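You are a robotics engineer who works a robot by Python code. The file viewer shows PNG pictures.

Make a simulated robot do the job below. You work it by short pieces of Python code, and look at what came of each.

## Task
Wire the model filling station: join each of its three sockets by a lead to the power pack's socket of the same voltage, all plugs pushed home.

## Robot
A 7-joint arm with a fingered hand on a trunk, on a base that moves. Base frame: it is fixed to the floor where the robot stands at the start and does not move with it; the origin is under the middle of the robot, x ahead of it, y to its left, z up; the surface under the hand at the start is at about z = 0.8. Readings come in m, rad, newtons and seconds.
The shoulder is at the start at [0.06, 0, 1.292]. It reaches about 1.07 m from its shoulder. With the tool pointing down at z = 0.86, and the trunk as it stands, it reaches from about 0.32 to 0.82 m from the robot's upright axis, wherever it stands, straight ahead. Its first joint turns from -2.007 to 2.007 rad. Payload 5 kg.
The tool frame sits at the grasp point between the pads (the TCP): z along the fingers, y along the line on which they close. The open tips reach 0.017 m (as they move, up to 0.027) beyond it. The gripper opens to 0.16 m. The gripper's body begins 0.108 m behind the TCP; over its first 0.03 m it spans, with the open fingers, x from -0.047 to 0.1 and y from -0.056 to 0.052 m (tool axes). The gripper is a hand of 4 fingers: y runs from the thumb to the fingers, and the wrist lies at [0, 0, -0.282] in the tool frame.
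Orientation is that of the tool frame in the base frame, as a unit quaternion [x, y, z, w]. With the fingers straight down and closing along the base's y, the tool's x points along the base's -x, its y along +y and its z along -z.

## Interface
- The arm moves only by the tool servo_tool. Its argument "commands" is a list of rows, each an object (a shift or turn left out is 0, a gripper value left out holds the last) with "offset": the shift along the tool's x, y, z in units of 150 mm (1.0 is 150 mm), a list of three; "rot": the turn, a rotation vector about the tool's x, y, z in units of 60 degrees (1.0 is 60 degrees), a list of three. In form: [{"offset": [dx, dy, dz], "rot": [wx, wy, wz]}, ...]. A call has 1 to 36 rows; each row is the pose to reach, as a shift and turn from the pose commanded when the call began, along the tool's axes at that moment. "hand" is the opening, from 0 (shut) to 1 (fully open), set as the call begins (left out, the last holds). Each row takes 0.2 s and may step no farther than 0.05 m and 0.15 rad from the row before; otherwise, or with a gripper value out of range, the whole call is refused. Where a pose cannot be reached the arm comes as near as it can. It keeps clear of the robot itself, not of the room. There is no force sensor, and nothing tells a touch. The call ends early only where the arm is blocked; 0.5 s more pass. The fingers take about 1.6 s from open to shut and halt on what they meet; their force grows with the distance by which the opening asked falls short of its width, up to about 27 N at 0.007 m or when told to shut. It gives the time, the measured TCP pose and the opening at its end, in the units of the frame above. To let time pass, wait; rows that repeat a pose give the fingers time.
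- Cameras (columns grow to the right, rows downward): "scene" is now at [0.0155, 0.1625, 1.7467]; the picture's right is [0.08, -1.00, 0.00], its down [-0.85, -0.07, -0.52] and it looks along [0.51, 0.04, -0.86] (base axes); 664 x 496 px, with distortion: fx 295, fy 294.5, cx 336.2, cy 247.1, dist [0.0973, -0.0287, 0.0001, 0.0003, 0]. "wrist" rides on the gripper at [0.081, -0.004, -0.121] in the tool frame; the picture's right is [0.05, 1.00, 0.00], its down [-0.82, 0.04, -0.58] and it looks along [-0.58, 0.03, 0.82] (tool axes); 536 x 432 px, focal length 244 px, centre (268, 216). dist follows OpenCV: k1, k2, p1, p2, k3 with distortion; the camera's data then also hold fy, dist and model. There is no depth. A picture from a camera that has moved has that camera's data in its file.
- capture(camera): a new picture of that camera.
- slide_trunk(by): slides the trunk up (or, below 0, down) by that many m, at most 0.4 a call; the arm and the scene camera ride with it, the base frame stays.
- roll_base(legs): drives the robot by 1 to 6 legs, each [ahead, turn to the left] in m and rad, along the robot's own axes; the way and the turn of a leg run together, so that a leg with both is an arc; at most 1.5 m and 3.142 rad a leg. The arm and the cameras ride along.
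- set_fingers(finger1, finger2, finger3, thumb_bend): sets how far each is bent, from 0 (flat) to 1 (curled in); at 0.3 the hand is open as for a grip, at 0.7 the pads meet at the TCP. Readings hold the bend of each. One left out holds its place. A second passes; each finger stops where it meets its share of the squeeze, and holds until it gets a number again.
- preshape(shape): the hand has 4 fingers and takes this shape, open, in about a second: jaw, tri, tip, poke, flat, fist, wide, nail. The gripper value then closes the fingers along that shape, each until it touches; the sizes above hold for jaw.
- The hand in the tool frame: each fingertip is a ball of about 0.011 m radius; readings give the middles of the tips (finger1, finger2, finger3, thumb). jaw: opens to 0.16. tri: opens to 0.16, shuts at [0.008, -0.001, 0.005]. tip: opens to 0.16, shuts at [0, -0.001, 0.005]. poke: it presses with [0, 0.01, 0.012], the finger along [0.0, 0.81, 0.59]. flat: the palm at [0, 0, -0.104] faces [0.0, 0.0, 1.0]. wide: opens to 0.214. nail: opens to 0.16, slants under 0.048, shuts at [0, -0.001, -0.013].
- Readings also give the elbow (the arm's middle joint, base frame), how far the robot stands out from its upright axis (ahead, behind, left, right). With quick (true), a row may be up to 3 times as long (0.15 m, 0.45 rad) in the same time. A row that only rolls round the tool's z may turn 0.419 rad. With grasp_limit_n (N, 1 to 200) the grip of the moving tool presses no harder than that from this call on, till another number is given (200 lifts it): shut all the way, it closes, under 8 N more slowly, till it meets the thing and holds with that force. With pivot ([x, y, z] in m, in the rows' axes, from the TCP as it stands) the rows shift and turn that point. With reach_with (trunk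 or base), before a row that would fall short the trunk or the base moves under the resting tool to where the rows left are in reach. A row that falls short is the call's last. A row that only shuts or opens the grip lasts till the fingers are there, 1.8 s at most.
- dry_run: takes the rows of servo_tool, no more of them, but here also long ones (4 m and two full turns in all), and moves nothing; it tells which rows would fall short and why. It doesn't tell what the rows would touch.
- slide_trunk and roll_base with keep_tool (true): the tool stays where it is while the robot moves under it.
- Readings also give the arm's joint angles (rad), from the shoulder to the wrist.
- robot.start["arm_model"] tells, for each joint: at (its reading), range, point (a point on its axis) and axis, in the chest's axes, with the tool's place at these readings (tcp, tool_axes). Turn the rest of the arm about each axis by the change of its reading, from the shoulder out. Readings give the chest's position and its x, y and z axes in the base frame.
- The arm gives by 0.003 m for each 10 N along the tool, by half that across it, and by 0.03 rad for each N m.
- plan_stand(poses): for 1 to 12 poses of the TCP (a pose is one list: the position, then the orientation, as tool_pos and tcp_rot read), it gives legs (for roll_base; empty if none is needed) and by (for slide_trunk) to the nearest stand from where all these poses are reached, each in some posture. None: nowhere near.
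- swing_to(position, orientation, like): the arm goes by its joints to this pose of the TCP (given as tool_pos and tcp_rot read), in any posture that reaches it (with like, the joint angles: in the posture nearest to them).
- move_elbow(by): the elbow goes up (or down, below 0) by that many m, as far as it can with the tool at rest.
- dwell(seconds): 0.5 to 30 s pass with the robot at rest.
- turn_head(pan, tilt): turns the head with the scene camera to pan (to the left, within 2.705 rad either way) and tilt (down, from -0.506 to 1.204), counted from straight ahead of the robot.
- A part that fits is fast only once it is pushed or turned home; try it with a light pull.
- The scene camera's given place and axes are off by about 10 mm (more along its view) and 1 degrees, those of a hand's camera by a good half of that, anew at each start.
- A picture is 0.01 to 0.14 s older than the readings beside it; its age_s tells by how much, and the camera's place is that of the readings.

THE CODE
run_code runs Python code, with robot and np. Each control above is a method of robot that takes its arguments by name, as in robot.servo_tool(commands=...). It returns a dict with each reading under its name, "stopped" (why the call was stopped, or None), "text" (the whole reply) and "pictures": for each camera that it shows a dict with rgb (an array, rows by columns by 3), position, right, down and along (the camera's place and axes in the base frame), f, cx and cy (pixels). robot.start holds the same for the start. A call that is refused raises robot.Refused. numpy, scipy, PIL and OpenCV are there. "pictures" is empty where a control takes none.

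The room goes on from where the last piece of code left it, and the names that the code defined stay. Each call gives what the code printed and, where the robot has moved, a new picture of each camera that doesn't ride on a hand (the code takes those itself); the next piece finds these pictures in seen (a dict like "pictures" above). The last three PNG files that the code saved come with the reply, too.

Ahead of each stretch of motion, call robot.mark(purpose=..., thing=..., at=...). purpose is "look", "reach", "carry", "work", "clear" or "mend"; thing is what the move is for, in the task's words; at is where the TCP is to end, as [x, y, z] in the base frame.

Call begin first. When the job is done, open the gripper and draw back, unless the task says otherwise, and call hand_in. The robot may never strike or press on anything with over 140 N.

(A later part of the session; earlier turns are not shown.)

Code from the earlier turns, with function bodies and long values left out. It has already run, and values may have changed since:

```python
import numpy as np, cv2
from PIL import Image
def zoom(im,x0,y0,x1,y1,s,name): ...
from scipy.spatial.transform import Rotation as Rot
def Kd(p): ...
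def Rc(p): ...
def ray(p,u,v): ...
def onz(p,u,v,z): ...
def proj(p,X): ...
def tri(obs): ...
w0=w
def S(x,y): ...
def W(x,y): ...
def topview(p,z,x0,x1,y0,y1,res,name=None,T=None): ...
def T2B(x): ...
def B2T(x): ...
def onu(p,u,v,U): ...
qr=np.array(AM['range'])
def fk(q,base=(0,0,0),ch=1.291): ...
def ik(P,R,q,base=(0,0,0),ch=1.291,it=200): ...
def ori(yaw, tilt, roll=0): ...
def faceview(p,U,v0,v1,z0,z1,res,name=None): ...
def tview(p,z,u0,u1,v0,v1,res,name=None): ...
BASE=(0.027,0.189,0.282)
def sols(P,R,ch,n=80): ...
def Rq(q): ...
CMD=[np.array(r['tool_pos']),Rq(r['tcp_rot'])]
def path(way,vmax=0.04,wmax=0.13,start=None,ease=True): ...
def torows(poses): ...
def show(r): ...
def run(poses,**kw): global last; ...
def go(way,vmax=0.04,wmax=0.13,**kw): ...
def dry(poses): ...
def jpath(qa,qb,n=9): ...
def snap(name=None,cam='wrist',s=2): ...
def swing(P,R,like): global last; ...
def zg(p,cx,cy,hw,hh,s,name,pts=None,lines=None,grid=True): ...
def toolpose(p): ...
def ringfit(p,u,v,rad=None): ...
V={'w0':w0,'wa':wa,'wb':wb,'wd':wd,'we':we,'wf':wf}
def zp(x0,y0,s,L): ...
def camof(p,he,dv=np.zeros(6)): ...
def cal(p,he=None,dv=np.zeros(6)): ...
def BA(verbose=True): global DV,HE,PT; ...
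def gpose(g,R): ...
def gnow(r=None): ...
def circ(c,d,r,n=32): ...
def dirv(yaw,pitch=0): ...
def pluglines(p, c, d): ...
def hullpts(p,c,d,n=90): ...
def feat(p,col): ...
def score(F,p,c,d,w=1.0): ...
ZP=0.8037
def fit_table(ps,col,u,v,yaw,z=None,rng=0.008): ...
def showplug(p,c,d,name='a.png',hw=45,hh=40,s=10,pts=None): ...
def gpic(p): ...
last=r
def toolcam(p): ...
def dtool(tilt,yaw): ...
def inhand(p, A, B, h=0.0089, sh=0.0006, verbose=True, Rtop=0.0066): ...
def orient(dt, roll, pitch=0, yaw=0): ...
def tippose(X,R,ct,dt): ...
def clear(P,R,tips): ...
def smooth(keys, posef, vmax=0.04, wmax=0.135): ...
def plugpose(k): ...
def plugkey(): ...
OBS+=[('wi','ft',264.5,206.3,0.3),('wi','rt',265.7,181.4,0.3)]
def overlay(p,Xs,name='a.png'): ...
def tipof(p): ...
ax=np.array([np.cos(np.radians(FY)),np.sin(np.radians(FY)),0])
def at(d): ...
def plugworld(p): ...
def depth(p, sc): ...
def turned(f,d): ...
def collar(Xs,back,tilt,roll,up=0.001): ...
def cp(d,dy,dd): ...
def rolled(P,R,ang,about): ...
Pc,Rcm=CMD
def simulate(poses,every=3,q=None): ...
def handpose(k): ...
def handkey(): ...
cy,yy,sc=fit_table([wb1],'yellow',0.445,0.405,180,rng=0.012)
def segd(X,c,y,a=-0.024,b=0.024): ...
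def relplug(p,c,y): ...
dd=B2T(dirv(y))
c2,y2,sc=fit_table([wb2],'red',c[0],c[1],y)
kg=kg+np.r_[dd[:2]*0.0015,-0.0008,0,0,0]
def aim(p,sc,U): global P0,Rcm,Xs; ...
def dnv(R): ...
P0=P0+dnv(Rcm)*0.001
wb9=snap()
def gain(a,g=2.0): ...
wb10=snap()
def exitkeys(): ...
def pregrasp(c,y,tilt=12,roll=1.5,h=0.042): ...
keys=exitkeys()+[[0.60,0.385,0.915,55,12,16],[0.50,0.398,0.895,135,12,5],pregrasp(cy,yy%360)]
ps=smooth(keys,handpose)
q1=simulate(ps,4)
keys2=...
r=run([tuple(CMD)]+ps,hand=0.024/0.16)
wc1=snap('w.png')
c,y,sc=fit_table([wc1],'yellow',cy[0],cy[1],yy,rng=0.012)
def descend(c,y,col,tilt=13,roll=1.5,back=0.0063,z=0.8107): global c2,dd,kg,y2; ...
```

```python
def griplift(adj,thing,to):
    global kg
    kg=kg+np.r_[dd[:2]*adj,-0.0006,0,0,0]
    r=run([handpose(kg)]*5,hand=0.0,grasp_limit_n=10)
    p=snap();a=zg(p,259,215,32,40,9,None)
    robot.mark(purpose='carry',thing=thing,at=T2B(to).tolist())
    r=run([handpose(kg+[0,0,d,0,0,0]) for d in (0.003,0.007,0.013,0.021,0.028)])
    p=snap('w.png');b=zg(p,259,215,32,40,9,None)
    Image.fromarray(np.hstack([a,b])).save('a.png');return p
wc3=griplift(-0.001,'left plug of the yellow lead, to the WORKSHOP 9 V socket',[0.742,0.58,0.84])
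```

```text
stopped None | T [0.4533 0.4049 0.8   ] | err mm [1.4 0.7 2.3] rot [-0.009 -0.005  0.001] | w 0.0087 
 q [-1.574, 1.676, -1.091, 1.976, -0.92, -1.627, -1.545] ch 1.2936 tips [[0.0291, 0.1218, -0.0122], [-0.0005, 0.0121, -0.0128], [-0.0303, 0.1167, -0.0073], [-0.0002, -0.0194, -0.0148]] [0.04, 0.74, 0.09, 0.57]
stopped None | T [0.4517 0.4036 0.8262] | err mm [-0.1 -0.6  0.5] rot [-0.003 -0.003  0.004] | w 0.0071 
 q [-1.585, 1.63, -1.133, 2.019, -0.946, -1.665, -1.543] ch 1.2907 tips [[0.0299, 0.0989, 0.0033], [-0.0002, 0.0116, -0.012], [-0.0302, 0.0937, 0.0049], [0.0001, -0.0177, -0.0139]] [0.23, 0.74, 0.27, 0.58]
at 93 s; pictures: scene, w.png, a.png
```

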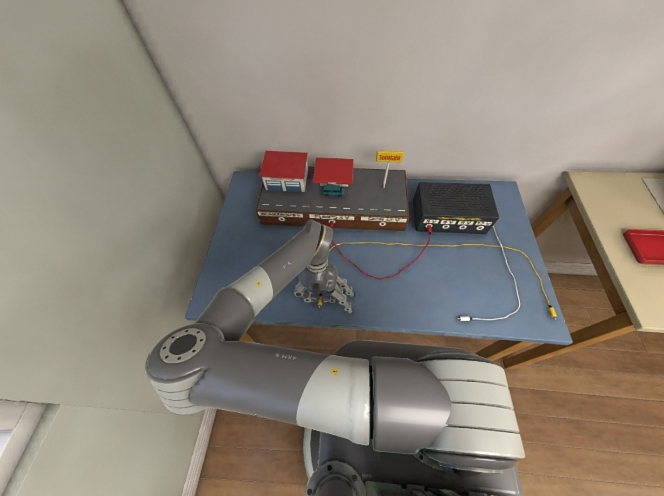

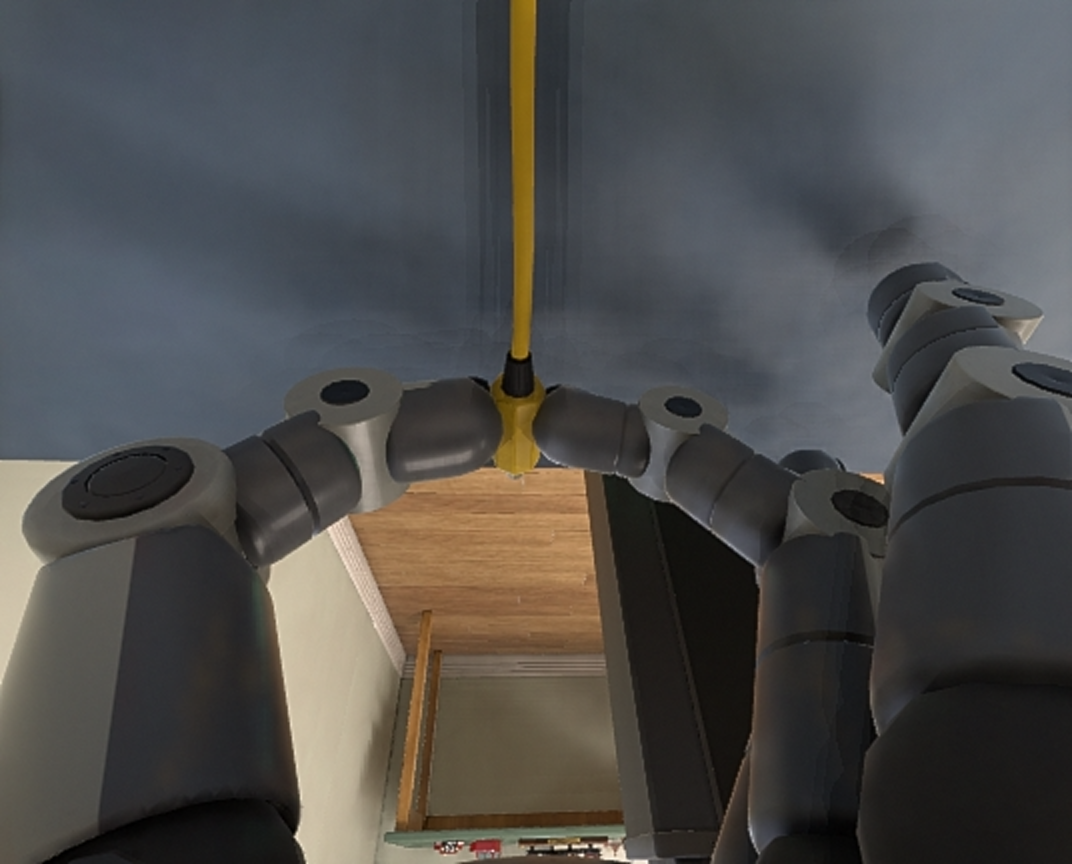

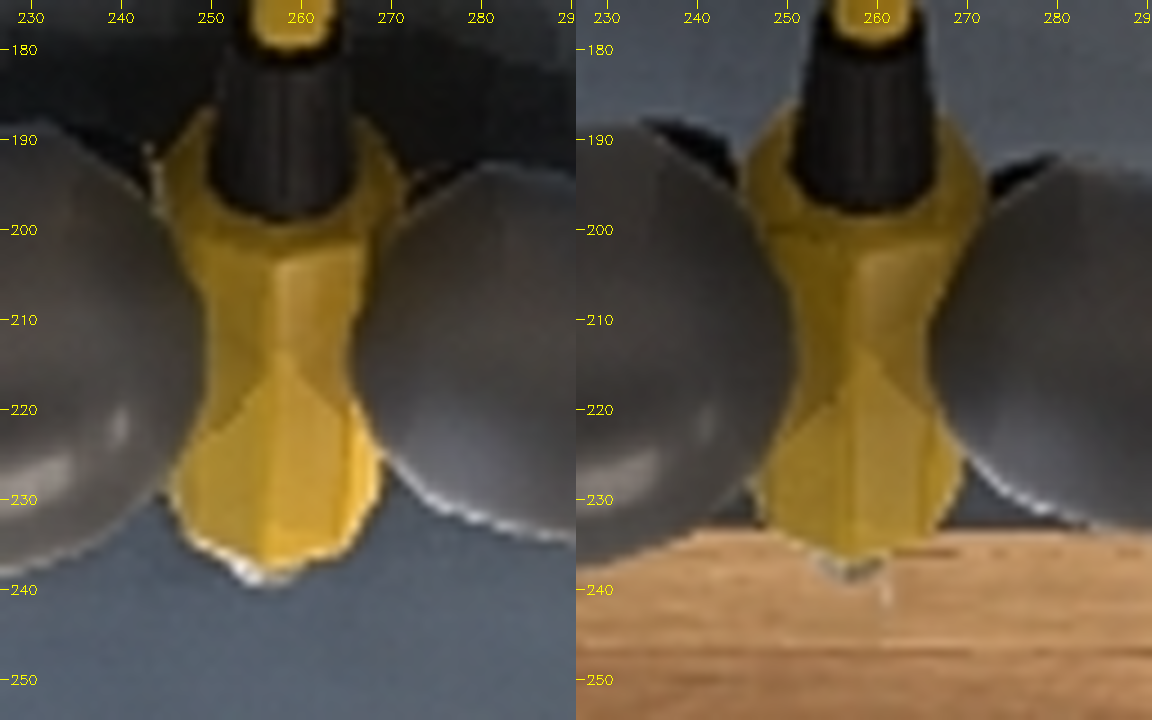

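```python
k0=handkey();k0[3]%=360
keys=[k0,[0.468,0.418,0.87,160,12,4],[0.53,0.495,0.885,90,12,12],[0.63,0.555,0.872,22,12,29],[0.706,0.5695,0.849,-0.6,12,38]]
ps=smooth(keys,handpose);print(len(ps));simulate(ps,8)
r=run(ps,grasp_limit_n=200)
wc4=snap('w.png');V['wc4']=wc4
zg(wc4,259,225,40,50,9,'a.png',pts=proj(cal(wc4),np.array([PT['W']])));
```

```text
25
0 [-1.58  1.61 -1.14  2.02 -0.96 -1.66 -1.47] [0.454 0.406 0.834] f3 [0.419 0.29  0.857] el [0.18 0.56 1.26] 
8 [-1.42  1.4  -1.07  1.9  -1.11 -1.56 -0.41] [0.501 0.469 0.871] f3 [0.385 0.445 0.907] el [0.24 0.54 1.34] 
16 [-1.21  1.3  -0.91  1.75 -1.07 -1.41  0.53] [0.571 0.535 0.87 ] f3 [0.501 0.619 0.927] el [0.31 0.51 1.37] 
24 [-0.97  1.35 -0.69  1.57 -0.71 -1.13  0.97] [0.709 0.578 0.84 ] f3 [0.736 0.661 0.928] el [0.38 0.47 1.35] 
stopped None | T [0.7099 0.5773 0.8386] | err mm [ 1.1 -0.9 -1.3] rot [ 0.002 -0.003  0.001] | w 0.0045 
 q [-0.96, 1.351, -0.681, 1.571, -0.71, -1.127, 0.963] ch 1.2901 tips [[0.0298, 0.0936, 0.0042], [-0.0001, 0.0106, -0.0117], [-0.0302, 0.0937, 0.0049], [-0.0004, -0.0168, -0.0143]] [0.28, 0.74, 0.27, 0.58]
at 99 s; pictures: scene, w.png, a.png
```

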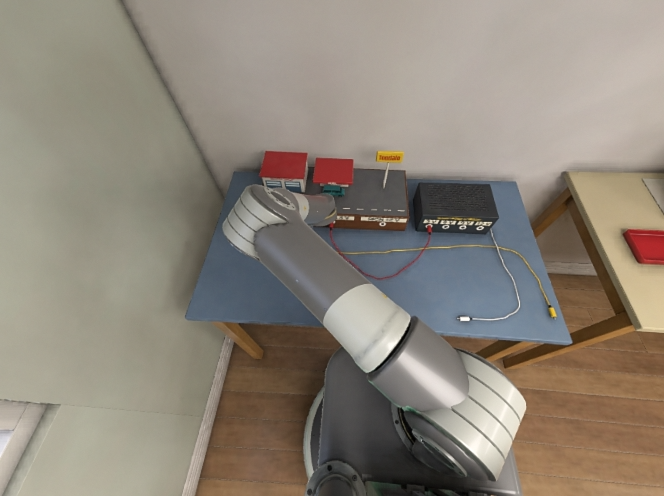

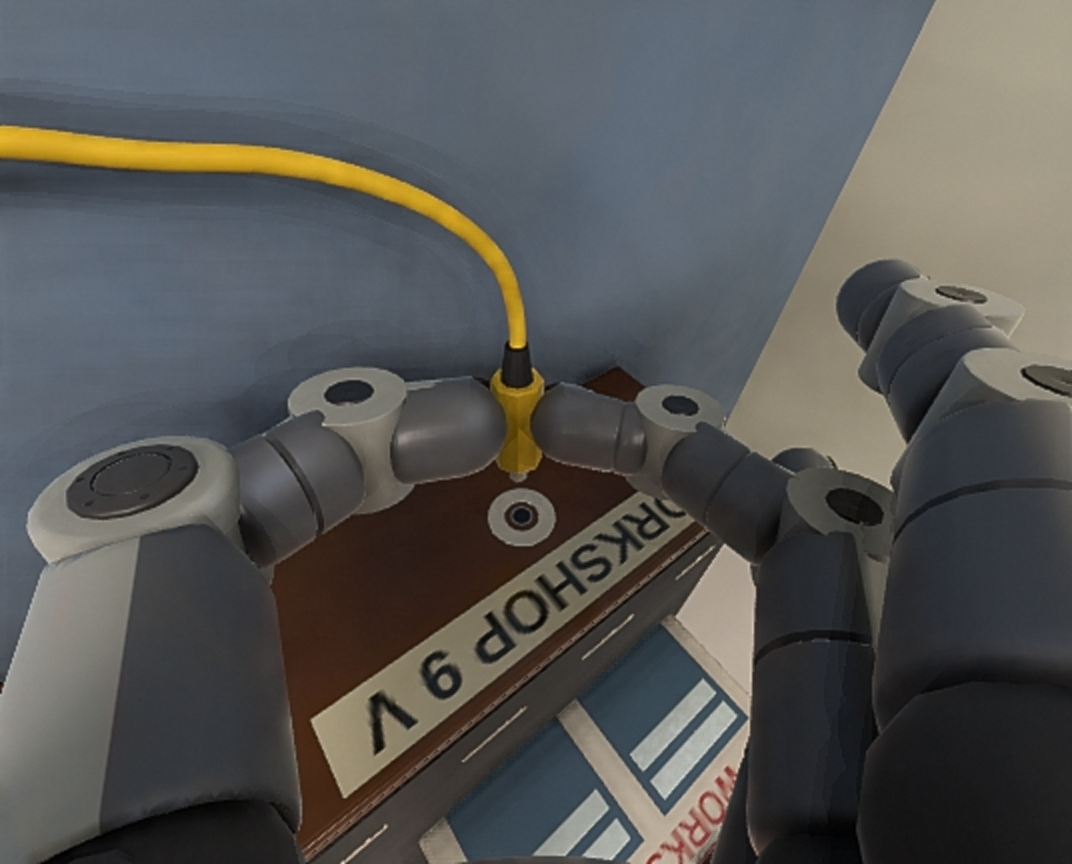

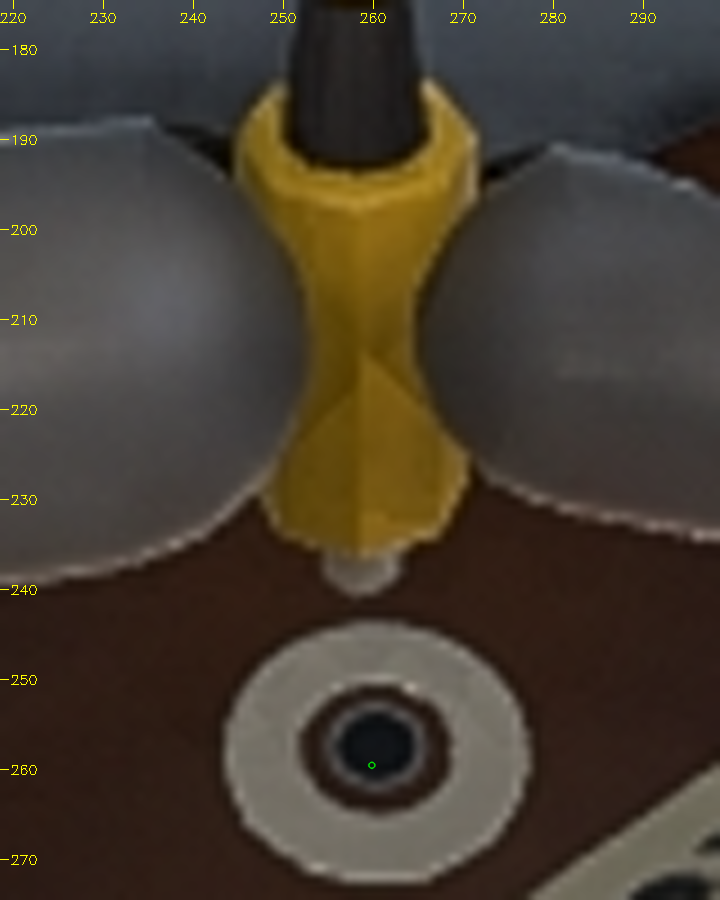

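```python
c_,e=ringfit(wc4,260.4,257.7,22);print(c_,e);OBS.append(('wc4','W',260.4,257.8,0.25));BA(False);print(B2T(PT['W']))
ct,dt=inhand(wc4,(258.2,197.6),(258.8,236.6),h=0.0084,Rtop=0.0069);plugworld(wc4)
UW=B2T(PT['W'])[0];Xs=onu(cal(wc4),260.4,257.8,UW);print(Xs)
R3=orient(dt,40,0)
clear(*tippose(Xs+ax*0.01,R3,ct,dt),last['fingertips'])
ps=path([tippose(Xs-ax*0.007,R3,ct,dt)],vmax=0.008,wmax=0.06)
r=run(ps)
wc5=snap();V['wc5']=wc5
overlay(wc5,Xs)
```

```text
[259.2785 259.7087] [27.2 33.9]
[0.763  0.5759 0.8402]
c [-0.0036 -0.0015 -0.0042] tilt,yaw [6.1492 2.2683] tip [-0.0273 -0.0006 -0.0016] front ahead of balls 0.018164984132044454
plug yaw,pitch -2.3 6.2
[0.763  0.5759 0.84  ]
  f3 [0.7812 0.6518 0.8957]
  f1 [0.7215 0.6578 0.8928]
  palm [0.7779 0.4638 0.8868]
  thk [0.7422 0.5348 0.8189]
  thk2 [0.7373 0.4921 0.8219]
  cam [0.634  0.5093 0.8993]
stopped None | T [0.7302 0.58   0.8379] | err mm [ 1.  -0.4  0.3] rot [ 0.001 -0.005  0.001] | w 0.0041 
 q [-0.848, 1.386, -0.656, 1.407, -0.86, -1.197, 1.143] ch 1.2901 tips [[0.0299, 0.0941, 0.0055], [-0.0004, 0.0116, -0.0117], [-0.0302, 0.0937, 0.0049], [-0.0004, -0.0168, -0.0143]] [0.28, 0.74, 0.27, 0.58]
tip [0.7564 0.5736 0.8398] socket [0.763  0.5759 0.84  ] diff mm [6.7 2.3 0.3]
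at 100 s; pictures: scene, a.png
```

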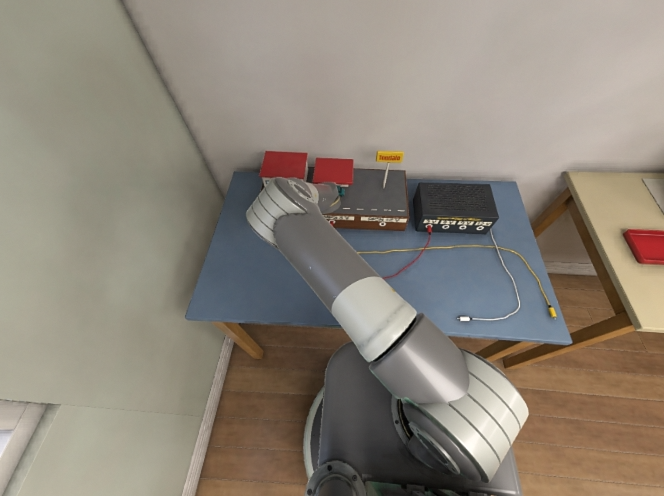

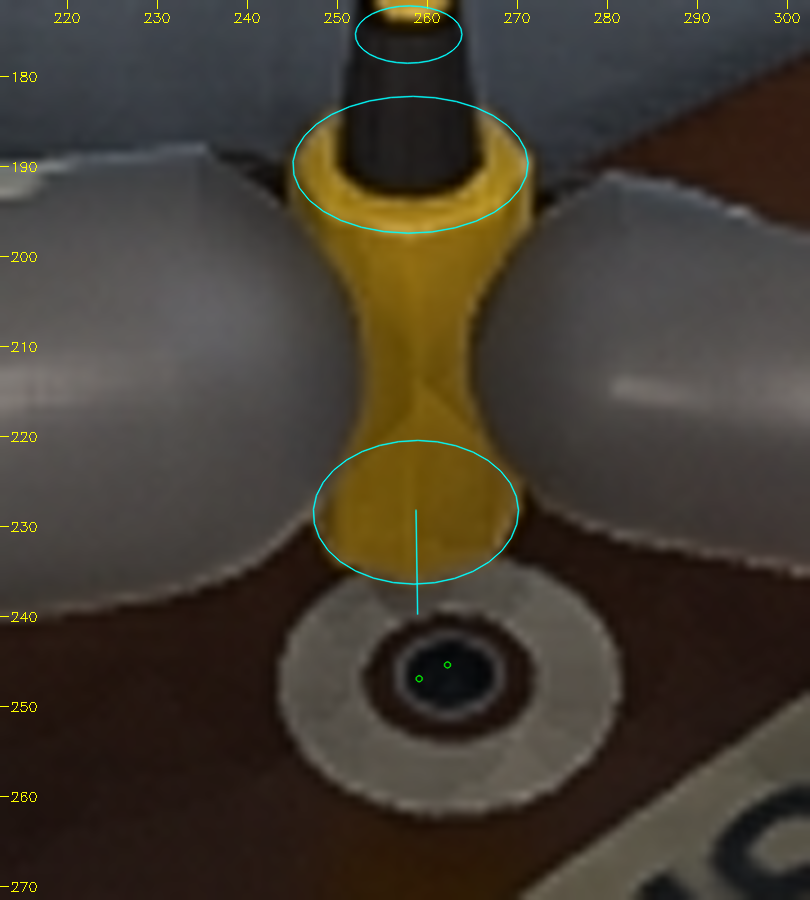

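```python
ct,dt=inhand(wc5,(258.2,197.5),(258.8,236.3),h=0.0084,Rtop=0.0069);plugworld(wc5)
aim(wc5,(262.4,246.8),UW)
robot.mark(purpose='work',thing='push the yellow plug home in the WORKSHOP socket',at=at(0.01)[0].tolist())
r=run([at(d) for d in (-0.004,-0.001,0.002,0.005,0.008,0.010)]);print(r['chest axes'])
wc6=snap();V['wc6']=wc6
overlay(wc6,Xs)
```

```text
c [-0.0034 -0.0015 -0.0042] tilt,yaw [6.5605 2.2579] tip [-0.0271 -0.0006 -0.0015] front ahead of balls 0.01787904966235149
plug yaw,pitch -0.3 -0.1
socket [0.763  0.5753 0.8411] off [6.9 1.6 1.5]
stopped None | T [0.7416 0.5825 0.8389] | err mm [-4.4  0.5 -0.2] rot [-0.001 -0.003  0.003] | w 0.0034 
 q [-0.827, 1.403, -0.658, 1.347, -0.89, -1.192, 1.18] ch 1.2906 tips [[0.0299, 0.0952, 0.0045], [-0.0002, 0.0113, -0.0111], [-0.03, 0.0947, 0.004], [-0.0004, -0.0168, -0.0143]] [0.27, 0.74, 0.27, 0.59]
[[0.9601, 0.2798, 0.0005], [-0.2798, 0.9601, -0.0002], [-0.0006, 0.0, 1.0]]
tip [0.7693 0.5768 0.8395] socket [0.763  0.5753 0.8411] diff mm [-6.2 -1.5  1.6]
at 102 s; pictures: scene, a.png
```

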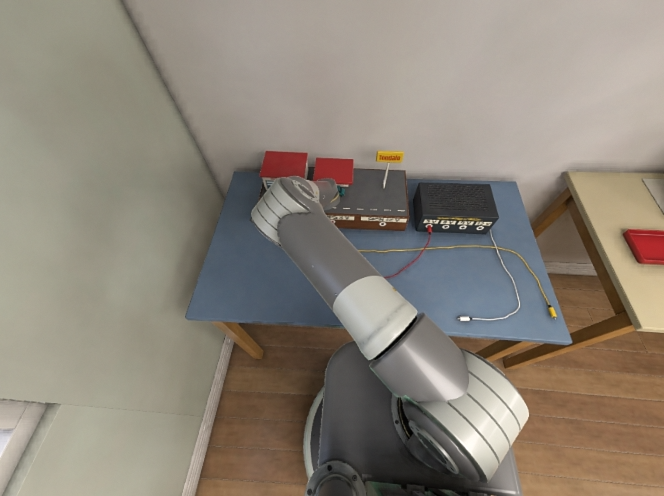

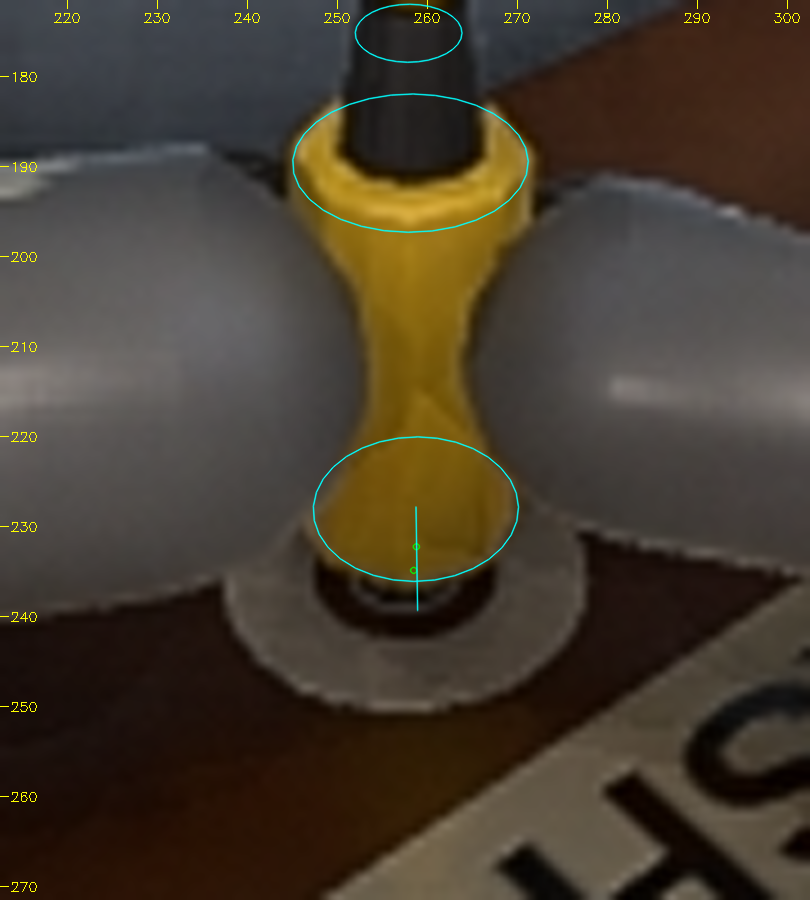

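```python
ct,dt=inhand(wc6,(258.3,196.2),(258.2,236.8),h=0.0084,Rtop=0.0069);plugworld(wc6);depth(wc6,(257.6,235.2))
P0=P0-dnv(Rcm)*0.0007-Rcm[:,1]*0.0004
r=run([at(d) for d in (0.0125,0.015,0.0175,0.0195)]);print(r['chest axes'])
wc7=snap();V['wc7']=wc7
Image.fromarray(gain(zg(wc7,259,220,30,35,12,None),1.7)).save('a.png')
```

```text
c [-0.0035 -0.0016 -0.0041] tilt,yaw [3.6375 1.5245] tip [-0.0273 -0.0009 -0.0026] front ahead of balls 0.01766575515573659
plug yaw,pitch -2.5 1.6
gap mm 5.3 miss [0.  0.4 0. ]
stopped None | T [0.7466 0.5825 0.8389] | err mm [-8.9  1.4 -0.5] rot [0.001 0.    0.005] | w 0.0034 
 q [-0.824, 1.422, -0.674, 1.316, -0.887, -1.206, 1.21] ch 1.2927 tips [[0.0299, 0.0952, 0.0045], [-0.0002, 0.0113, -0.0111], [-0.03, 0.0947, 0.004], [-0.0004, -0.0168, -0.0143]] [0.27, 0.74, 0.27, 0.87]
[[0.9601, 0.2797, 0.0013], [-0.2797, 0.9601, -0.0001], [-0.0013, -0.0003, 1.0]]
at 102 s; pictures: scene, a.png
```

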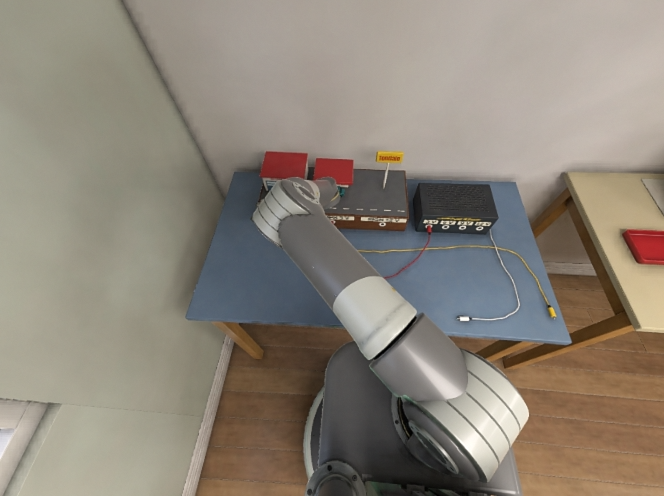

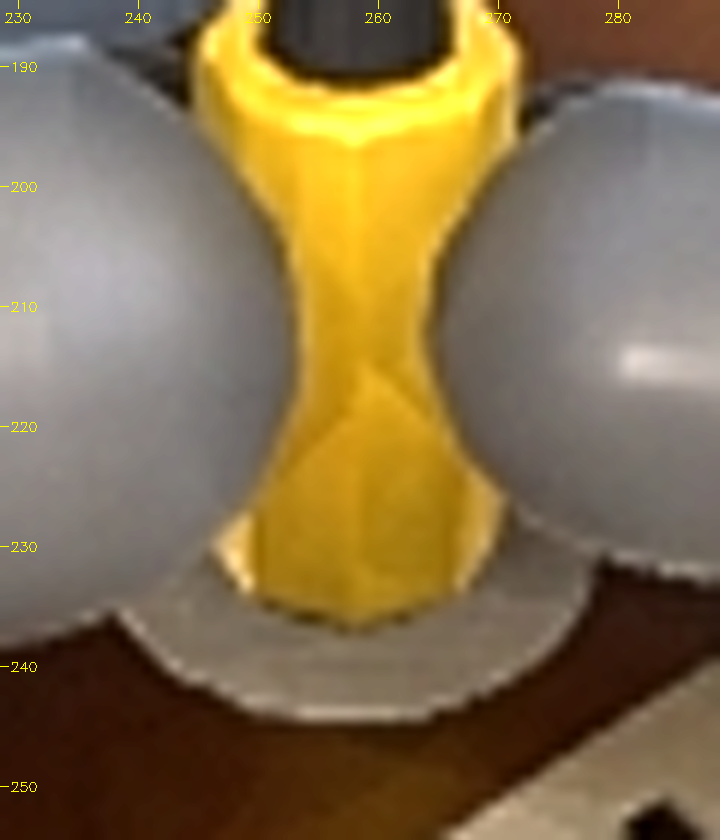

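```python
robot.mark(purpose='work',thing='light pull on the yellow plug in the WORKSHOP socket',at=at(0.008)[0].tolist())
r=run([at(d) for d in (0.014,0.010,0.008)]);print(r['chest axes'])
wc8=snap()
Image.fromarray(gain(np.hstack([zg(wc7,259,222,25,28,12,None),zg(wc8,259,222,25,28,12,None)]),1.7)).save('a.png')
tview(seen['scene'],0.803,0.33,1.05,-0.42,0.5,0.0009,'b.png');
pts=[(778,39),(715,64),(660,84),(600,110),(555,152),(536,190),(538,250),(555,315),(575,365),(588,410),(607,460),(614,500),(646,540)]
Pw=np.array([B2T(onz(cal(w0),*W(*p)[1:],0.801)) for p in pts]);print(Pw,np.linalg.norm(np.diff(Pw,axis=0),axis=1).sum())
```

```text
stopped None | T [0.7463 0.582  0.8393] | err mm [ 2.3  0.9 -0.1] rot [ 0.001 -0.002 -0.007] | w 0.0032 
 q [-0.833, 1.412, -0.67, 1.342, -0.876, -1.197, 1.192] ch 1.2923 tips [[0.0299, 0.0952, 0.0045], [-0.0002, 0.0113, -0.0111], [-0.03, 0.0947, 0.004], [-0.0004, -0.0168, -0.0143]] [0.27, 0.74, 0.27, 0.87]
[[0.9605, 0.2784, -0.0006], [-0.2784, 0.9605, -0.0004], [0.0005, 0.0006, 1.0]]
[[ 0.4229 -0.0283  0.801 ]
 [ 0.4266 -0.0753  0.801 ]
 [ 0.4288 -0.118   0.801 ]
 [ 0.434  -0.167   0.801 ]
 [ 0.4539 -0.2089  0.801 ]
 [ 0.4782 -0.2316  0.801 ]
 [ 0.5281 -0.2423  0.801 ]
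 [ 0.5944 -0.2412  0.801 ]
 [ 0.6549 -0.2329  0.801 ]
 [ 0.7153 -0.23    0.801 ]
 [ 0.7934 -0.221   0.801 ]
 [ 0.8622 -0.2231  0.801 ]
 [ 0.9494 -0.1914  0.801 ]] 0.697946168416709
at 103 s; pictures: scene, a.png, b.png
```

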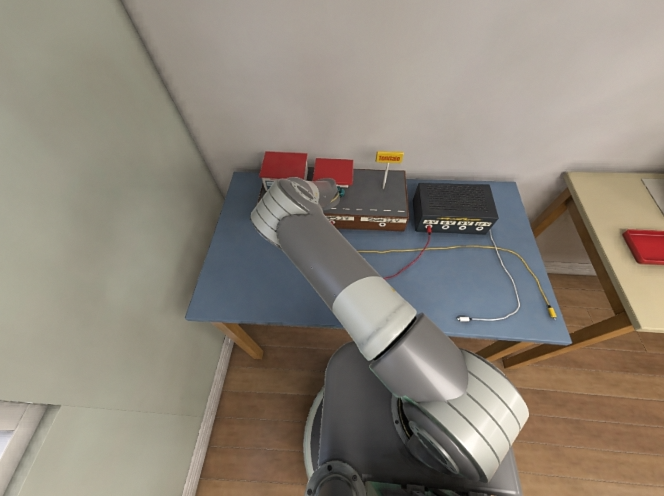

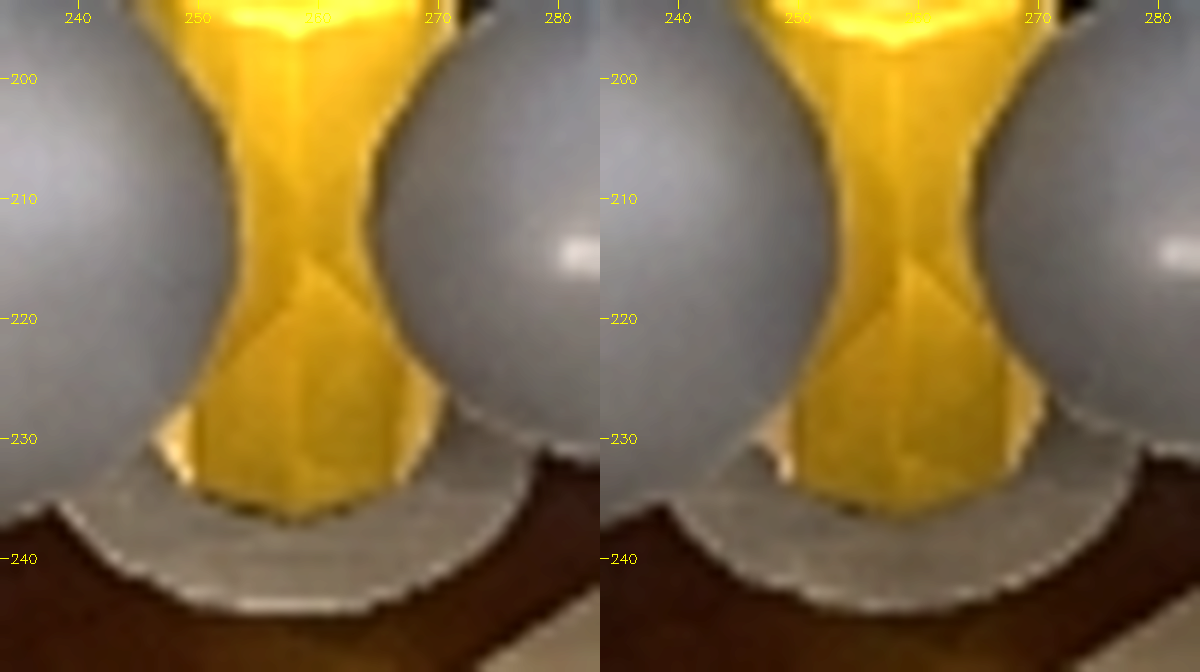

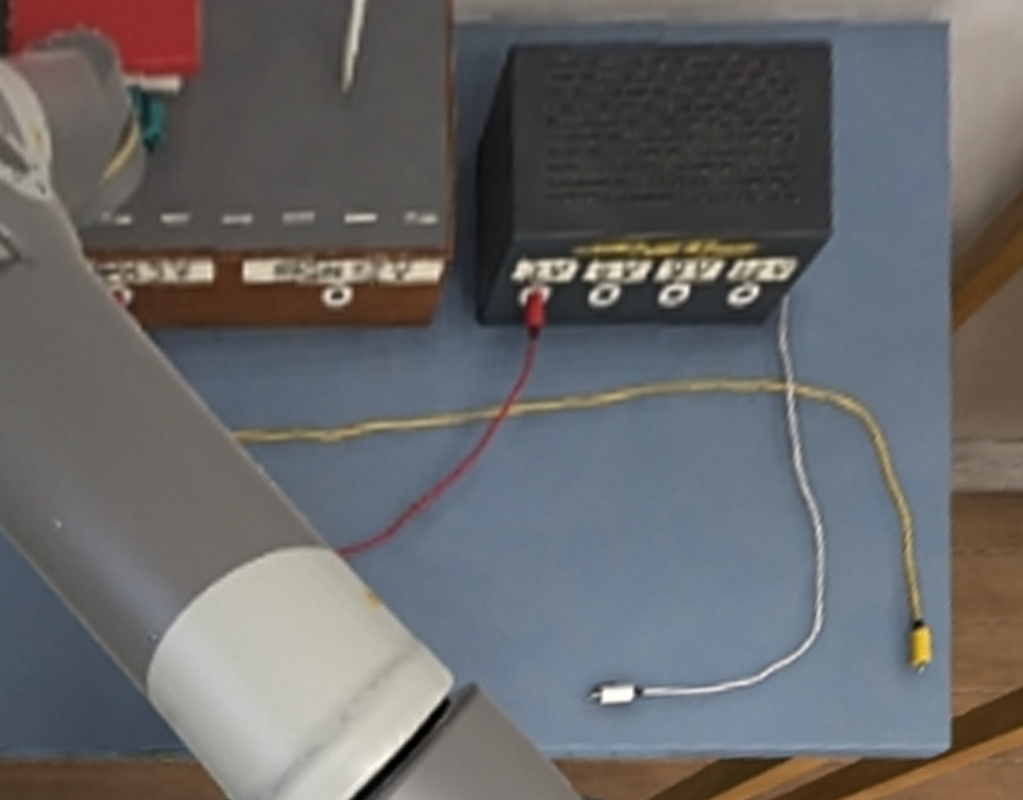

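```python
tc=toolcam(wc8)
for n,u,v,x in [('thumb distal',174,196,0.0135),('thumb middle',66,242,0.015),('finger distal',340.5,202.5,0.0115),('finger middle',428,252,0.013)]:
    o,r_=ray(tc,u,v);print(n,o+r_*(x-o[0])/r_[0])
cw,yw=np.array([0.425,-0.053,ZP]),92.
keysA=exitkeys()+[[0.60,0.46,0.935,15,8,22],[0.49,0.18,0.93,55,11,8],[0.435,-0.02,0.885,85,12,3],pregrasp(cw,yw)]
psA=smooth(keysA,handpose);print(len(psA));q1=simulate(psA,4)
keysB=[pregrasp(cw,yw),[0.42,-0.09,0.93,105,14,3],[0.35,-0.20,1.10,130,22,3],[0.22,-0.28,1.25,145,30,3],[0.10,-0.31,1.32,150,35,3]]
q2=simulate(smooth(keysB,handpose),3,q1)
keysC=[keysB[-1],[0.30,-0.22,1.15,115,22,5],[0.47,0.0,1.0,65,14,12],[0.62,0.16,0.90,18,12,28],[0.705,0.19,0.849,0,10,40]]
q3=simulate(smooth(keysC,handpose),4,q2)
```

```text
thumb distal [ 0.0135 -0.0396 -0.0208]
thumb middle [ 0.015  -0.0642 -0.0547]
finger distal [ 0.0115  0.0375 -0.0174]
finger middle [ 0.013   0.0605 -0.0517]
21
0 [-0.85  1.36 -0.67  1.43 -0.87 -1.22  1.16] [0.731 0.571 0.853] f3 [0.765 0.652 0.941] el [0.42 0.44 1.34] 
4 [-1.13  1.14 -0.89  1.9  -1.05 -1.25  0.96] [0.619 0.489 0.92 ] f3 [0.627 0.595 0.985] el [0.33 0.48 1.43] 
8 [-1.18  1.15 -1.04  2.2  -1.04 -1.36  0.41] [0.544 0.352 0.922] f3 [0.509 0.462 0.969] el [0.32 0.49 1.43] 
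12 [-0.99  1.29 -1.14  2.36 -0.96 -1.56 -0.24] [0.495 0.203 0.918] f3 [0.42  0.296 0.954] el [0.38 0.46 1.38] 
16 [-0.63  1.51 -1.19  2.32 -0.86 -1.77 -0.88] [0.452 0.054 0.898] f3 [0.346 0.113 0.926] el [0.48 0.36 1.3 ] 
20 [-0.34  1.73 -1.18  2.13 -0.73 -1.84 -1.32] [ 0.424 -0.057  0.833] f3 [ 0.303 -0.035  0.854] el [0.51 0.26 1.21] 
0 [-0.33  1.72 -1.23  2.13 -0.77 -1.89 -1.34] [ 0.423 -0.064  0.854] f3 [ 0.302 -0.048  0.876] el [0.51 0.25 1.22] 
3 [-0.22  1.66 -1.47  2.06 -0.93 -2.11 -1.52] [ 0.408 -0.111  0.96 ] f3 [ 0.288 -0.13   0.986] el [0.53 0.21 1.25] 
6 [-0.03  1.62 -1.66  1.93 -1.04 -2.29 -1.74] [ 0.367 -0.173  1.051] f3 [ 0.256 -0.222  1.079] el [0.53 0.14 1.28] 
9 [ 0.15  1.57 -1.81  1.8  -1.13 -2.43 -1.95] [ 0.311 -0.227  1.139] f3 [ 0.212 -0.296  1.169] el [0.52 0.07 1.3 ] 
12 [ 0.35  1.55 -1.96  1.68 -1.19 -2.51 -2.19] [ 0.236 -0.269  1.22 ] f3 [ 0.149 -0.352  1.251] el [ 0.49 -0.    1.31] 
15 [ 0.57  1.56 -2.11  1.59 -1.22 -2.52 -2.48] [ 0.143 -0.298  1.285] f3 [ 0.065 -0.39   1.318] el [ 0.44 -0.07  1.32] 
17 [ 0.69  1.57 -2.18  1.56 -1.22 -2.5  -2.62] [ 0.093 -0.308  1.31 ] f3 [ 0.018 -0.402  1.343] el [ 0.41 -0.1   1.32] 
0 [ 0.65  1.56 -2.14  1.57 -1.22 -2.51 -2.54] [ 0.109 -0.305  1.296] f3 [ 0.03  -0.395  1.329] el [ 0.42 -0.09  1.32] 
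4 [ 0.38  1.51 -1.9   1.72 -1.19 -2.49 -2.  ] [ 0.222 -0.262  1.201] f3 [ 0.118 -0.32   1.233] el [ 0.48 -0.01  1.33] 
8 [ 0.09  1.49 -1.71  1.92 -1.14 -2.36 -1.51] [ 0.326 -0.19   1.112] f3 [ 0.207 -0.203  1.145] el [0.52 0.09 1.33] 
12 [-0.25  1.48 -1.56  2.13 -1.08 -2.18 -1.01] [ 0.407 -0.081  1.038] f3 [ 0.294 -0.044  1.076] el [0.53 0.22 1.33] 
16 [-0.52  1.41 -1.34  2.16 -1.03 -1.97 -0.4 ] [0.49  0.031 0.972] f3 [0.408 0.113 1.018] el [0.5  0.32 1.34] 
20 [-0.57  1.33 -1.09  2.03 -0.96 -1.79  0.22] [0.578 0.136 0.915] f3 [0.55  0.239 0.979] el [0.48 0.34 1.37] 
24 [-0.36  1.38 -0.8   1.7  -0.85 -1.67  0.7 ] [0.692 0.196 0.848] f3 [0.716 0.281 0.936] el [0.51 0.27 1.34] 
25 [-0.33  1.4  -0.76  1.64 -0.83 -1.66  0.74] [0.707 0.199 0.84 ] f3 [0.735 0.28  0.93 ] el [0.52 0.26 1.33]
at 103 s; pictures: none, as the robot has not moved
```

```python
def ik3(P,R,q,j3,ch=1.292):
    q=np.array(q,float)
    for it in range(300):
        p,r_,ax_,pt=fk(q,BASE,ch)
        e=np.r_[P-p,0.3*Rot.from_matrix(R@r_.T).as_rotvec(),0.3*(j3-q[2])]
        if np.linalg.norm(e)<1e-5:break
        J=np.r_[np.cross(ax_,p-pt).T,0.3*ax_.T,[[0,0,0.3,0,0,0,0]]]
        dq=J.T@np.linalg.solve(J@J.T+1e-5*np.eye(7),e);q+=dq*min(1,0.15/np.abs(dq).max())
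    return q
ek=exitkeys();ek[-1]=ek[-1]+[-0.03,-0.01,0.03,4,0,-5]
psE=smooth(ek,handpose);qE=simulate(psE,10)
Pg,Rg=handpose(pregrasp(cw,yw,h=0.05))
for q_ in sols(Pg,Rg,1.292):
  for j3 in (-0.3,0.3):
    qg=ik3(Pg,Rg,q_,j3);print('POSTURE',np.round(qg,2));jpath(qE,qg,6)
    q2=simulate(smooth(keysB,handpose),9,qg);q3=simulate(smooth(keysC,handpose),9,q2)
```

```text
0.37  1.57 -1.23  2.01  0.28] [ 0.109 -0.305  1.296] f3 [ 0.03  -0.395  1.329] el [ 0.14 -0.01  1.63] 
9 [ 1.44  0.5   0.52  1.98 -0.59  1.29  1.78] [ 0.348 -0.165  1.092] f3 [ 0.228 -0.165  1.126] el [ 0.18 -0.04  1.62] 
16 [ 0.94  0.65  0.45  2.16 -0.24  0.71  3.03] [0.49  0.031 0.972] f3 [0.408 0.113 1.018] el [ 0.31 -0.03  1.58] LIMIT
17 [ 0.86  0.7   0.43  2.14 -0.17  0.66  3.17] [0.512 0.06  0.957] f3 [0.442 0.15  1.007] el [ 0.33 -0.03  1.56] LIMIT
18 [ 0.8   0.75  0.42  2.11 -0.1   0.63  3.3 ] [0.533 0.087 0.943] f3 [0.477 0.184 0.997] el [ 0.35 -0.03  1.55] LIMIT
19 [ 0.74  0.81  0.42  2.07 -0.02  0.59  3.41] [0.555 0.113 0.929] f3 [0.513 0.214 0.988] el [ 0.37 -0.03  1.53] LIMIT
20 [0.71 0.87 0.43 2.03 0.05 0.56 3.5 ] [0.578 0.136 0.915] f3 [0.55  0.239 0.979] el [ 0.39 -0.03  1.51] LIMIT
21 [0.68 0.94 0.44 1.97 0.13 0.54 3.58] [0.603 0.156 0.9  ] f3 [0.589 0.259 0.969] el [ 0.41 -0.03  1.49] LIMIT
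22 [0.67 1.02 0.45 1.9  0.2  0.53 3.64] [0.63  0.172 0.884] f3 [0.63  0.272 0.958] el [ 0.42 -0.04  1.46] LIMIT
23 [0.66 1.11 0.47 1.8  0.26 0.54 3.68] [0.66  0.185 0.866] f3 [0.673 0.279 0.947] el [ 0.43 -0.04  1.43] LIMIT
24 [0.66 1.21 0.49 1.7  0.31 0.56 3.71] [0.692 0.196 0.848] f3 [0.716 0.281 0.936] el [ 0.44 -0.05  1.39] LIMIT
25 [0.67 1.26 0.51 1.64 0.33 0.57 3.71] [0.707 0.199 0.84 ] f3 [0.735 0.28  0.93 ] el [ 0.45 -0.05  1.38] LIMIT
POSTURE [ 0.47  0.93 -0.3   2.14 -2.02 -0.53 -1.56]
[0.673 0.548 0.905] z [ 0.05  0.53 -0.85] yaw 0 spare [0.668 0.646 0.984]
[0.697 0.368 0.874] z [ 0.1   0.41 -0.91] yaw 12 spare [0.662 0.473 0.934]
[0.666 0.21  0.853] z [ 0.08  0.31 -0.95] yaw 29 spare [0.6   0.309 0.896]
[0.598 0.087 0.842] z [ 0.04  0.25 -0.97] yaw 48 spare [0.503 0.163 0.873]
[ 0.513 -0.001  0.839] z [-0.    0.22 -0.98] yaw 69 spare [0.396 0.038 0.863]
[ 0.424 -0.057  0.842] z [-0.03  0.21 -0.98] yaw 92 spare [ 0.299 -0.065  0.859]
0 [ 0.44  0.91 -0.34  2.13 -2.07 -0.58 -1.53] [ 0.423 -0.064  0.854] f3 [ 0.302 -0.048  0.876] el [0.43 0.01 1.5 ] 
9 [ 0.52  0.57 -0.67  1.8  -2.57 -1.51 -1.61] [ 0.311 -0.227  1.139] f3 [ 0.212 -0.296  1.169] el [0.33 0.03 1.6 ] 
17 [ 0.79  0.47 -0.8   1.56 -2.79 -1.83 -2.01] [ 0.093 -0.308  1.31 ] f3 [ 0.018 -0.402  1.343] el [0.26 0.01 1.62] 
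0 [ 0.78  0.48 -0.79  1.57 -2.75 -1.83 -1.96] [ 0.109 -0.305  1.296] f3 [ 0.03  -0.395  1.329] el [0.26 0.01 1.62] 
9 [ 0.41  0.56 -0.73  1.98 -2.4  -1.34 -1.18] [ 0.348 -0.165  1.092] f3 [ 0.228 -0.165  1.126] el [0.34 0.05 1.6 ] 
18 [-0.01  0.77 -0.48  2.11 -1.9  -0.96 -0.17] [0.533 0.087 0.943] f3 [0.477 0.184 0.997] el [0.44 0.15 1.54] 
25 [ 0.13  1.17 -0.17  1.64 -1.52 -1.05  0.52] [0.707 0.199 0.84 ] f3 [0.735 0.28  0.93 ] el [0.51 0.11 1.41] 
POSTURE [ 1.05  0.93  0.3   2.14 -3.49 -0.36 -0.37]
[0.673 0.548 0.905] z [ 0.05  0.53 -0.85] yaw 0 spare [0.668 0.646 0.984]
[0.634 0.331 0.839] z [-0.1   0.35 -0.93] yaw 8 spare [0.621 0.442 0.898]
[0.55  0.181 0.818] z [-0.26  0.27 -0.93] yaw 23 spare [0.514 0.287 0.876]
[0.477 0.082 0.818] z [-0.32  0.26 -0.91] yaw 43 spare [0.405 0.163 0.882]
[0.435 0.009 0.824] z [-0.24  0.25 -0.94] yaw 65 spare [0.328 0.049 0.878]
[ 0.424 -0.057  0.842] z [-0.03  0.21 -0.98] yaw 92 spare [ 0.299 -0.065  0.859]
0 [ 1.07  0.91  0.33  2.13 -3.49 -0.43 -0.4 ] [ 0.423 -0.064  0.854] f3 [ 0.302 -0.048  0.876] el [ 0.3  -0.11  1.5 ] LIMIT
1 [ 1.14  0.84  0.4   2.12 -3.45 -0.58 -0.45] [ 0.42  -0.076  0.891] f3 [ 0.298 -0.073  0.915] el [ 0.28 -0.11  1.52] LIMIT
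2 [ 1.21  0.78  0.46  2.1  -3.41 -0.73 -0.52] [ 0.416 -0.092  0.927] f3 [ 0.295 -0.1    0.952] el [ 0.26 -0.1   1.54] LIMIT
3 [ 1.28  0.74  0.52  2.07 -3.36 -0.87 -0.61] [ 0.408 -0.111  0.96 ] f3 [ 0.288 -0.13   0.986] el [ 0.24 -0.1   1.55] LIMIT
4 [ 1.34  0.7   0.57  2.03 -3.31 -1.01 -0.69] [ 0.397 -0.131  0.992] f3 [ 0.279 -0.162  1.018] el [ 0.22 -0.09  1.57] LIMIT
5 [ 1.39  0.67  0.6   1.98 -3.26 -1.14 -0.77] [ 0.383 -0.152  1.022] f3 [ 0.268 -0.192  1.049] el [ 0.21 -0.09  1.57] LIMIT
6 [ 1.44  0.64  0.61  1.93 -3.21 -1.27 -0.85] [ 0.367 -0.173  1.051] f3 [ 0.256 -0.222  1.079] el [ 0.19 -0.08  1.58] LIMIT
7 [ 1.48  0.61  0.63  1.88 -3.17 -1.39 -0.91] [ 0.35  -0.193  1.08 ] f3 [ 0.243 -0.249  1.109] el [ 0.18 -0.08  1.59] LIMIT
8 [ 1.51  0.59  0.64  1.84 -3.14 -1.51 -0.97] [ 0.332 -0.21   1.11 ] f3 [ 0.229 -0.274  1.139] el [ 0.18 -0.07  1.6 ] LIMIT
9 [ 1.54  0.56  0.64  1.8  -3.1  -1.62 -1.03] [ 0.311 -0.227  1.139] f3 [ 0.212 -0.296  1.169] el [ 0.17 -0.06  1.6 ] LIMIT
10 [ 1.57  0.53  0.64  1.76 -3.08 -1.71 -1.09] [ 0.288 -0.242  1.167] f3 [ 0.193 -0.316  1.198] el [ 0.16 -0.05  1.61] LIMIT
11 [ 1.61  0.51  0.63  1.72 -3.06 -1.8  -1.15] [ 0.263 -0.256  1.194] f3 [ 0.172 -0.335  1.225] el [ 0.15 -0.05  1.61] LIMIT
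12 [ 1.64  0.49  0.63  1.68 -3.04 -1.88 -1.2 ] [ 0.236 -0.269  1.22 ] f3 [ 0.149 -0.352  1.251] el [ 0.15 -0.04  1.62] LIMIT
13 [ 1.67  0.47  0.62  1.65 -3.03 -1.95 -1.26] [ 0.207 -0.28   1.244] f3 [ 0.124 -0.366  1.276] el [ 0.14 -0.03  1.62] LIMIT
14 [ 1.71  0.45  0.61  1.62 -3.04 -2.01 -1.32] [ 0.176 -0.29   1.266] f3 [ 0.096 -0.379  1.298] el [ 0.13 -0.03  1.63] LIMIT
15 [ 1.75  0.43  0.6   1.59 -3.05 -2.05 -1.39] [ 0.143 -0.298  1.285] f3 [ 0.065 -0.39   1.318] el [ 0.12 -0.02  1.63] LIMIT
16 [ 1.8   0.42  0.59  1.57 -3.07 -2.08 -1.46] [ 0.109 -0.305  1.302] f3 [ 0.033 -0.398  1.335] el [ 0.12 -0.02  1.63] LIMIT
17 [ 1.82  0.42  0.58  1.56 -3.08 -2.09 -1.49] [ 0.093 -0.308  1.31 ] f3 [ 0.018 -0.402  1.343] el [ 0.11 -0.02  1.63] LIMIT
0 [ 1.8   0.43  0.58  1.57 -3.06 -2.07 -1.44] [ 0.109 -0.305  1.296] f3 [ 0.03  -0.395  1.329] el [ 0.12 -0.02  1.63] LIMIT
1 [ 1.77  0.45  0.58  1.6  -3.03 -2.02 -1.35] [ 0.138 -0.297  1.272] f3 [ 0.052 -0.381  1.304] el [ 0.12 -0.03  1.63] LIMIT
2 [ 1.74  0.46  0.58  1.63 -3.02 -1.96 -1.26] [ 0.167 -0.287  1.248] f3 [ 0.074 -0.363  1.28 ] el [ 0.13 -0.03  1.62] LIMIT
3 [ 1.71  0.47  0.58  1.67 -3.01 -1.88 -1.18] [ 0.195 -0.275  1.224] f3 [ 0.096 -0.343  1.256] el [ 0.13 -0.03  1.62] LIMIT
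4 [ 1.68  0.48  0.58  1.72 -3.   -1.79 -1.1 ] [ 0.222 -0.262  1.201] f3 [ 0.118 -0.32   1.233] el [ 0.14 -0.04  1.62] LIMIT
5 [ 1.65  0.49  0.58  1.77 -3.   -1.7  -1.01] [ 0.25  -0.247  1.178] f3 [ 0.14  -0.295  1.21 ] el [ 0.14 -0.04  1.62] LIMIT
6 [ 1.62  0.49  0.58  1.81 -3.01 -1.6  -0.92] [ 0.276 -0.23   1.155] f3 [ 0.162 -0.268  1.188] el [ 0.15 -0.04  1.62] LIMIT
7 [ 1.58  0.5   0.58  1.86 -3.02 -1.51 -0.82] [ 0.302 -0.212  1.133] f3 [ 0.185 -0.237  1.166] el [ 0.16 -0.04  1.61] LIMIT
8 [ 1.53  0.51  0.58  1.92 -3.02 -1.4  -0.72] [ 0.326 -0.19   1.112] f3 [ 0.207 -0.203  1.145] el [ 0.17 -0.05  1.61] LIMIT
9 [ 1.49  0.51  0.57  1.98 -3.03 -1.3  -0.61] [ 0.348 -0.165  1.092] f3 [ 0.228 -0.165  1.126] el [ 0.18 -0.04  1.61] LIMIT
10 [ 1.43  0.51  0.56  2.03 -3.04 -1.19 -0.5 ] [ 0.368 -0.138  1.073] f3 [ 0.25  -0.126  1.108] el [ 0.19 -0.04  1.61] LIMIT
11 [ 1.37  0.51  0.55  2.09 -3.05 -1.1  -0.39] [ 0.388 -0.11   1.056] f3 [ 0.271 -0.085  1.092] el [ 0.2  -0.04  1.61] LIMIT
12 [ 1.3   0.53  0.54  2.13 -3.06 -1.   -0.26] [ 0.407 -0.081  1.038] f3 [ 0.294 -0.044  1.076] el [ 0.22 -0.04  1.61] LIMIT
13 [ 1.21  0.55  0.52  2.16 -3.06 -0.92 -0.13] [ 0.426 -0.052  1.022] f3 [ 0.319 -0.003  1.061] el [ 0.24 -0.04  1.6 ] LIMIT
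14 [ 1.13  0.57  0.5   2.18 -3.06 -0.84  0.  ] [ 0.446 -0.023  1.005] f3 [0.346 0.038 1.046] el [ 0.26 -0.04  1.6 ] LIMIT
15 [ 1.03  0.61  0.48  2.18 -3.05 -0.77  0.14] [0.468 0.004 0.988] f3 [0.376 0.076 1.032] el [ 0.28 -0.04  1.59] LIMIT
16 [ 0.95  0.66  0.46  2.16 -3.02 -0.71  0.26] [0.49  0.031 0.972] f3 [0.408 0.113 1.018] el [ 0.31 -0.04  1.58] LIMIT
17 [ 0.87  0.71  0.44  2.14 -2.98 -0.66  0.38] [0.512 0.06  0.957] f3 [0.442 0.15  1.007] el [ 0.33 -0.03  1.56] LIMIT
18 [ 0.8   0.76  0.43  2.11 -2.93 -0.63  0.49] [0.533 0.087 0.943] f3 [0.477 0.184 0.997] el [ 0.35 -0.03  1.55] LIMIT
19 [ 0.75  0.81  0.43  2.07 -2.87 -0.59  0.58] [0.555 0.113 0.929] f3 [0.513 0.214 0.988] el [ 0.37 -0.03  1.53] LIMIT
25 [ 0.68  1.27  0.52  1.64 -2.56 -0.57  0.88] [0.707 0.199 0.84 ] f3 [0.735 0.28  0.93 ] el [ 0.45 -0.06  1.37]
at 103 s; pictures: none, as the robot has not moved
```

```python
def simulate(poses,every=3,q=None):
    q=np.array(last['joint angles']) if q is None else q;nl=0
    for i,(P,R) in enumerate(poses):
        q,e=ik(P,R,q,BASE,last['chest position'][2])
        lim='LIMIT' if ((q<qr[:,0]+0.05)|(q>qr[:,1]-0.05)).any() else '';nl+=bool(lim)
        if i%every==0 or i==len(poses)-1 or (lim and nl==1): print(i,np.round(q,2),np.round(B2T(P),3),'f3',np.round(B2T(P+R@[-0.03,0.12,-0.012]),3),'el',np.round(B2T(fk(q,BASE)[3][3]),2),lim)
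    return q
ek=exitkeys()+[[0.61,0.50,0.965,12,8,25]]
psE=smooth(ek,handpose);qE=simulate(psE,10)
qg=ik3(Pg,Rg,[0.47,0.93,-0.3,2.14,-2.02,-0.53,-1.56],-0.35);print(qg);jpath(qE,qg,8)
```

```text
0 [-0.85  1.36 -0.67  1.43 -0.87 -1.22  1.16] [0.732 0.571 0.853] f3 [0.766 0.652 0.941] el [0.42 0.44 1.34] 
5 [-1.19  1.07 -0.92  1.93 -1.09 -1.25  0.99] [0.61  0.507 0.954] f3 [0.617 0.612 1.019] el [0.31 0.48 1.46] 
[ 0.4246  0.9428 -0.35    2.137  -1.9437 -0.5694 -1.5957]
[0.61  0.507 0.954] z [ 0.05  0.44 -0.9 ] yaw 9 spare [0.586 0.611 1.02 ]
[0.634 0.393 0.925] z [ 0.06  0.36 -0.93] yaw 17 spare [0.591 0.498 0.979]
[0.632 0.286 0.901] z [ 0.06  0.3  -0.95] yaw 28 spare [0.57  0.386 0.944]
[0.61  0.19  0.881] z [ 0.03  0.25 -0.97] yaw 39 spare [0.529 0.279 0.917]
[0.573 0.108 0.866] z [ 0.01  0.22 -0.97] yaw 51 spare [0.475 0.18  0.897]
[0.527 0.04  0.855] z [-0.02  0.21 -0.98] yaw 64 spare [0.415 0.089 0.883]
[ 0.476 -0.015  0.847] z [-0.03  0.21 -0.98] yaw 77 spare [0.355 0.008 0.871]
[ 0.424 -0.057  0.842] z [-0.03  0.21 -0.98] yaw 92 spare [ 0.299 -0.065  0.859]
at 103 s; pictures: none, as the robot has not moved
```

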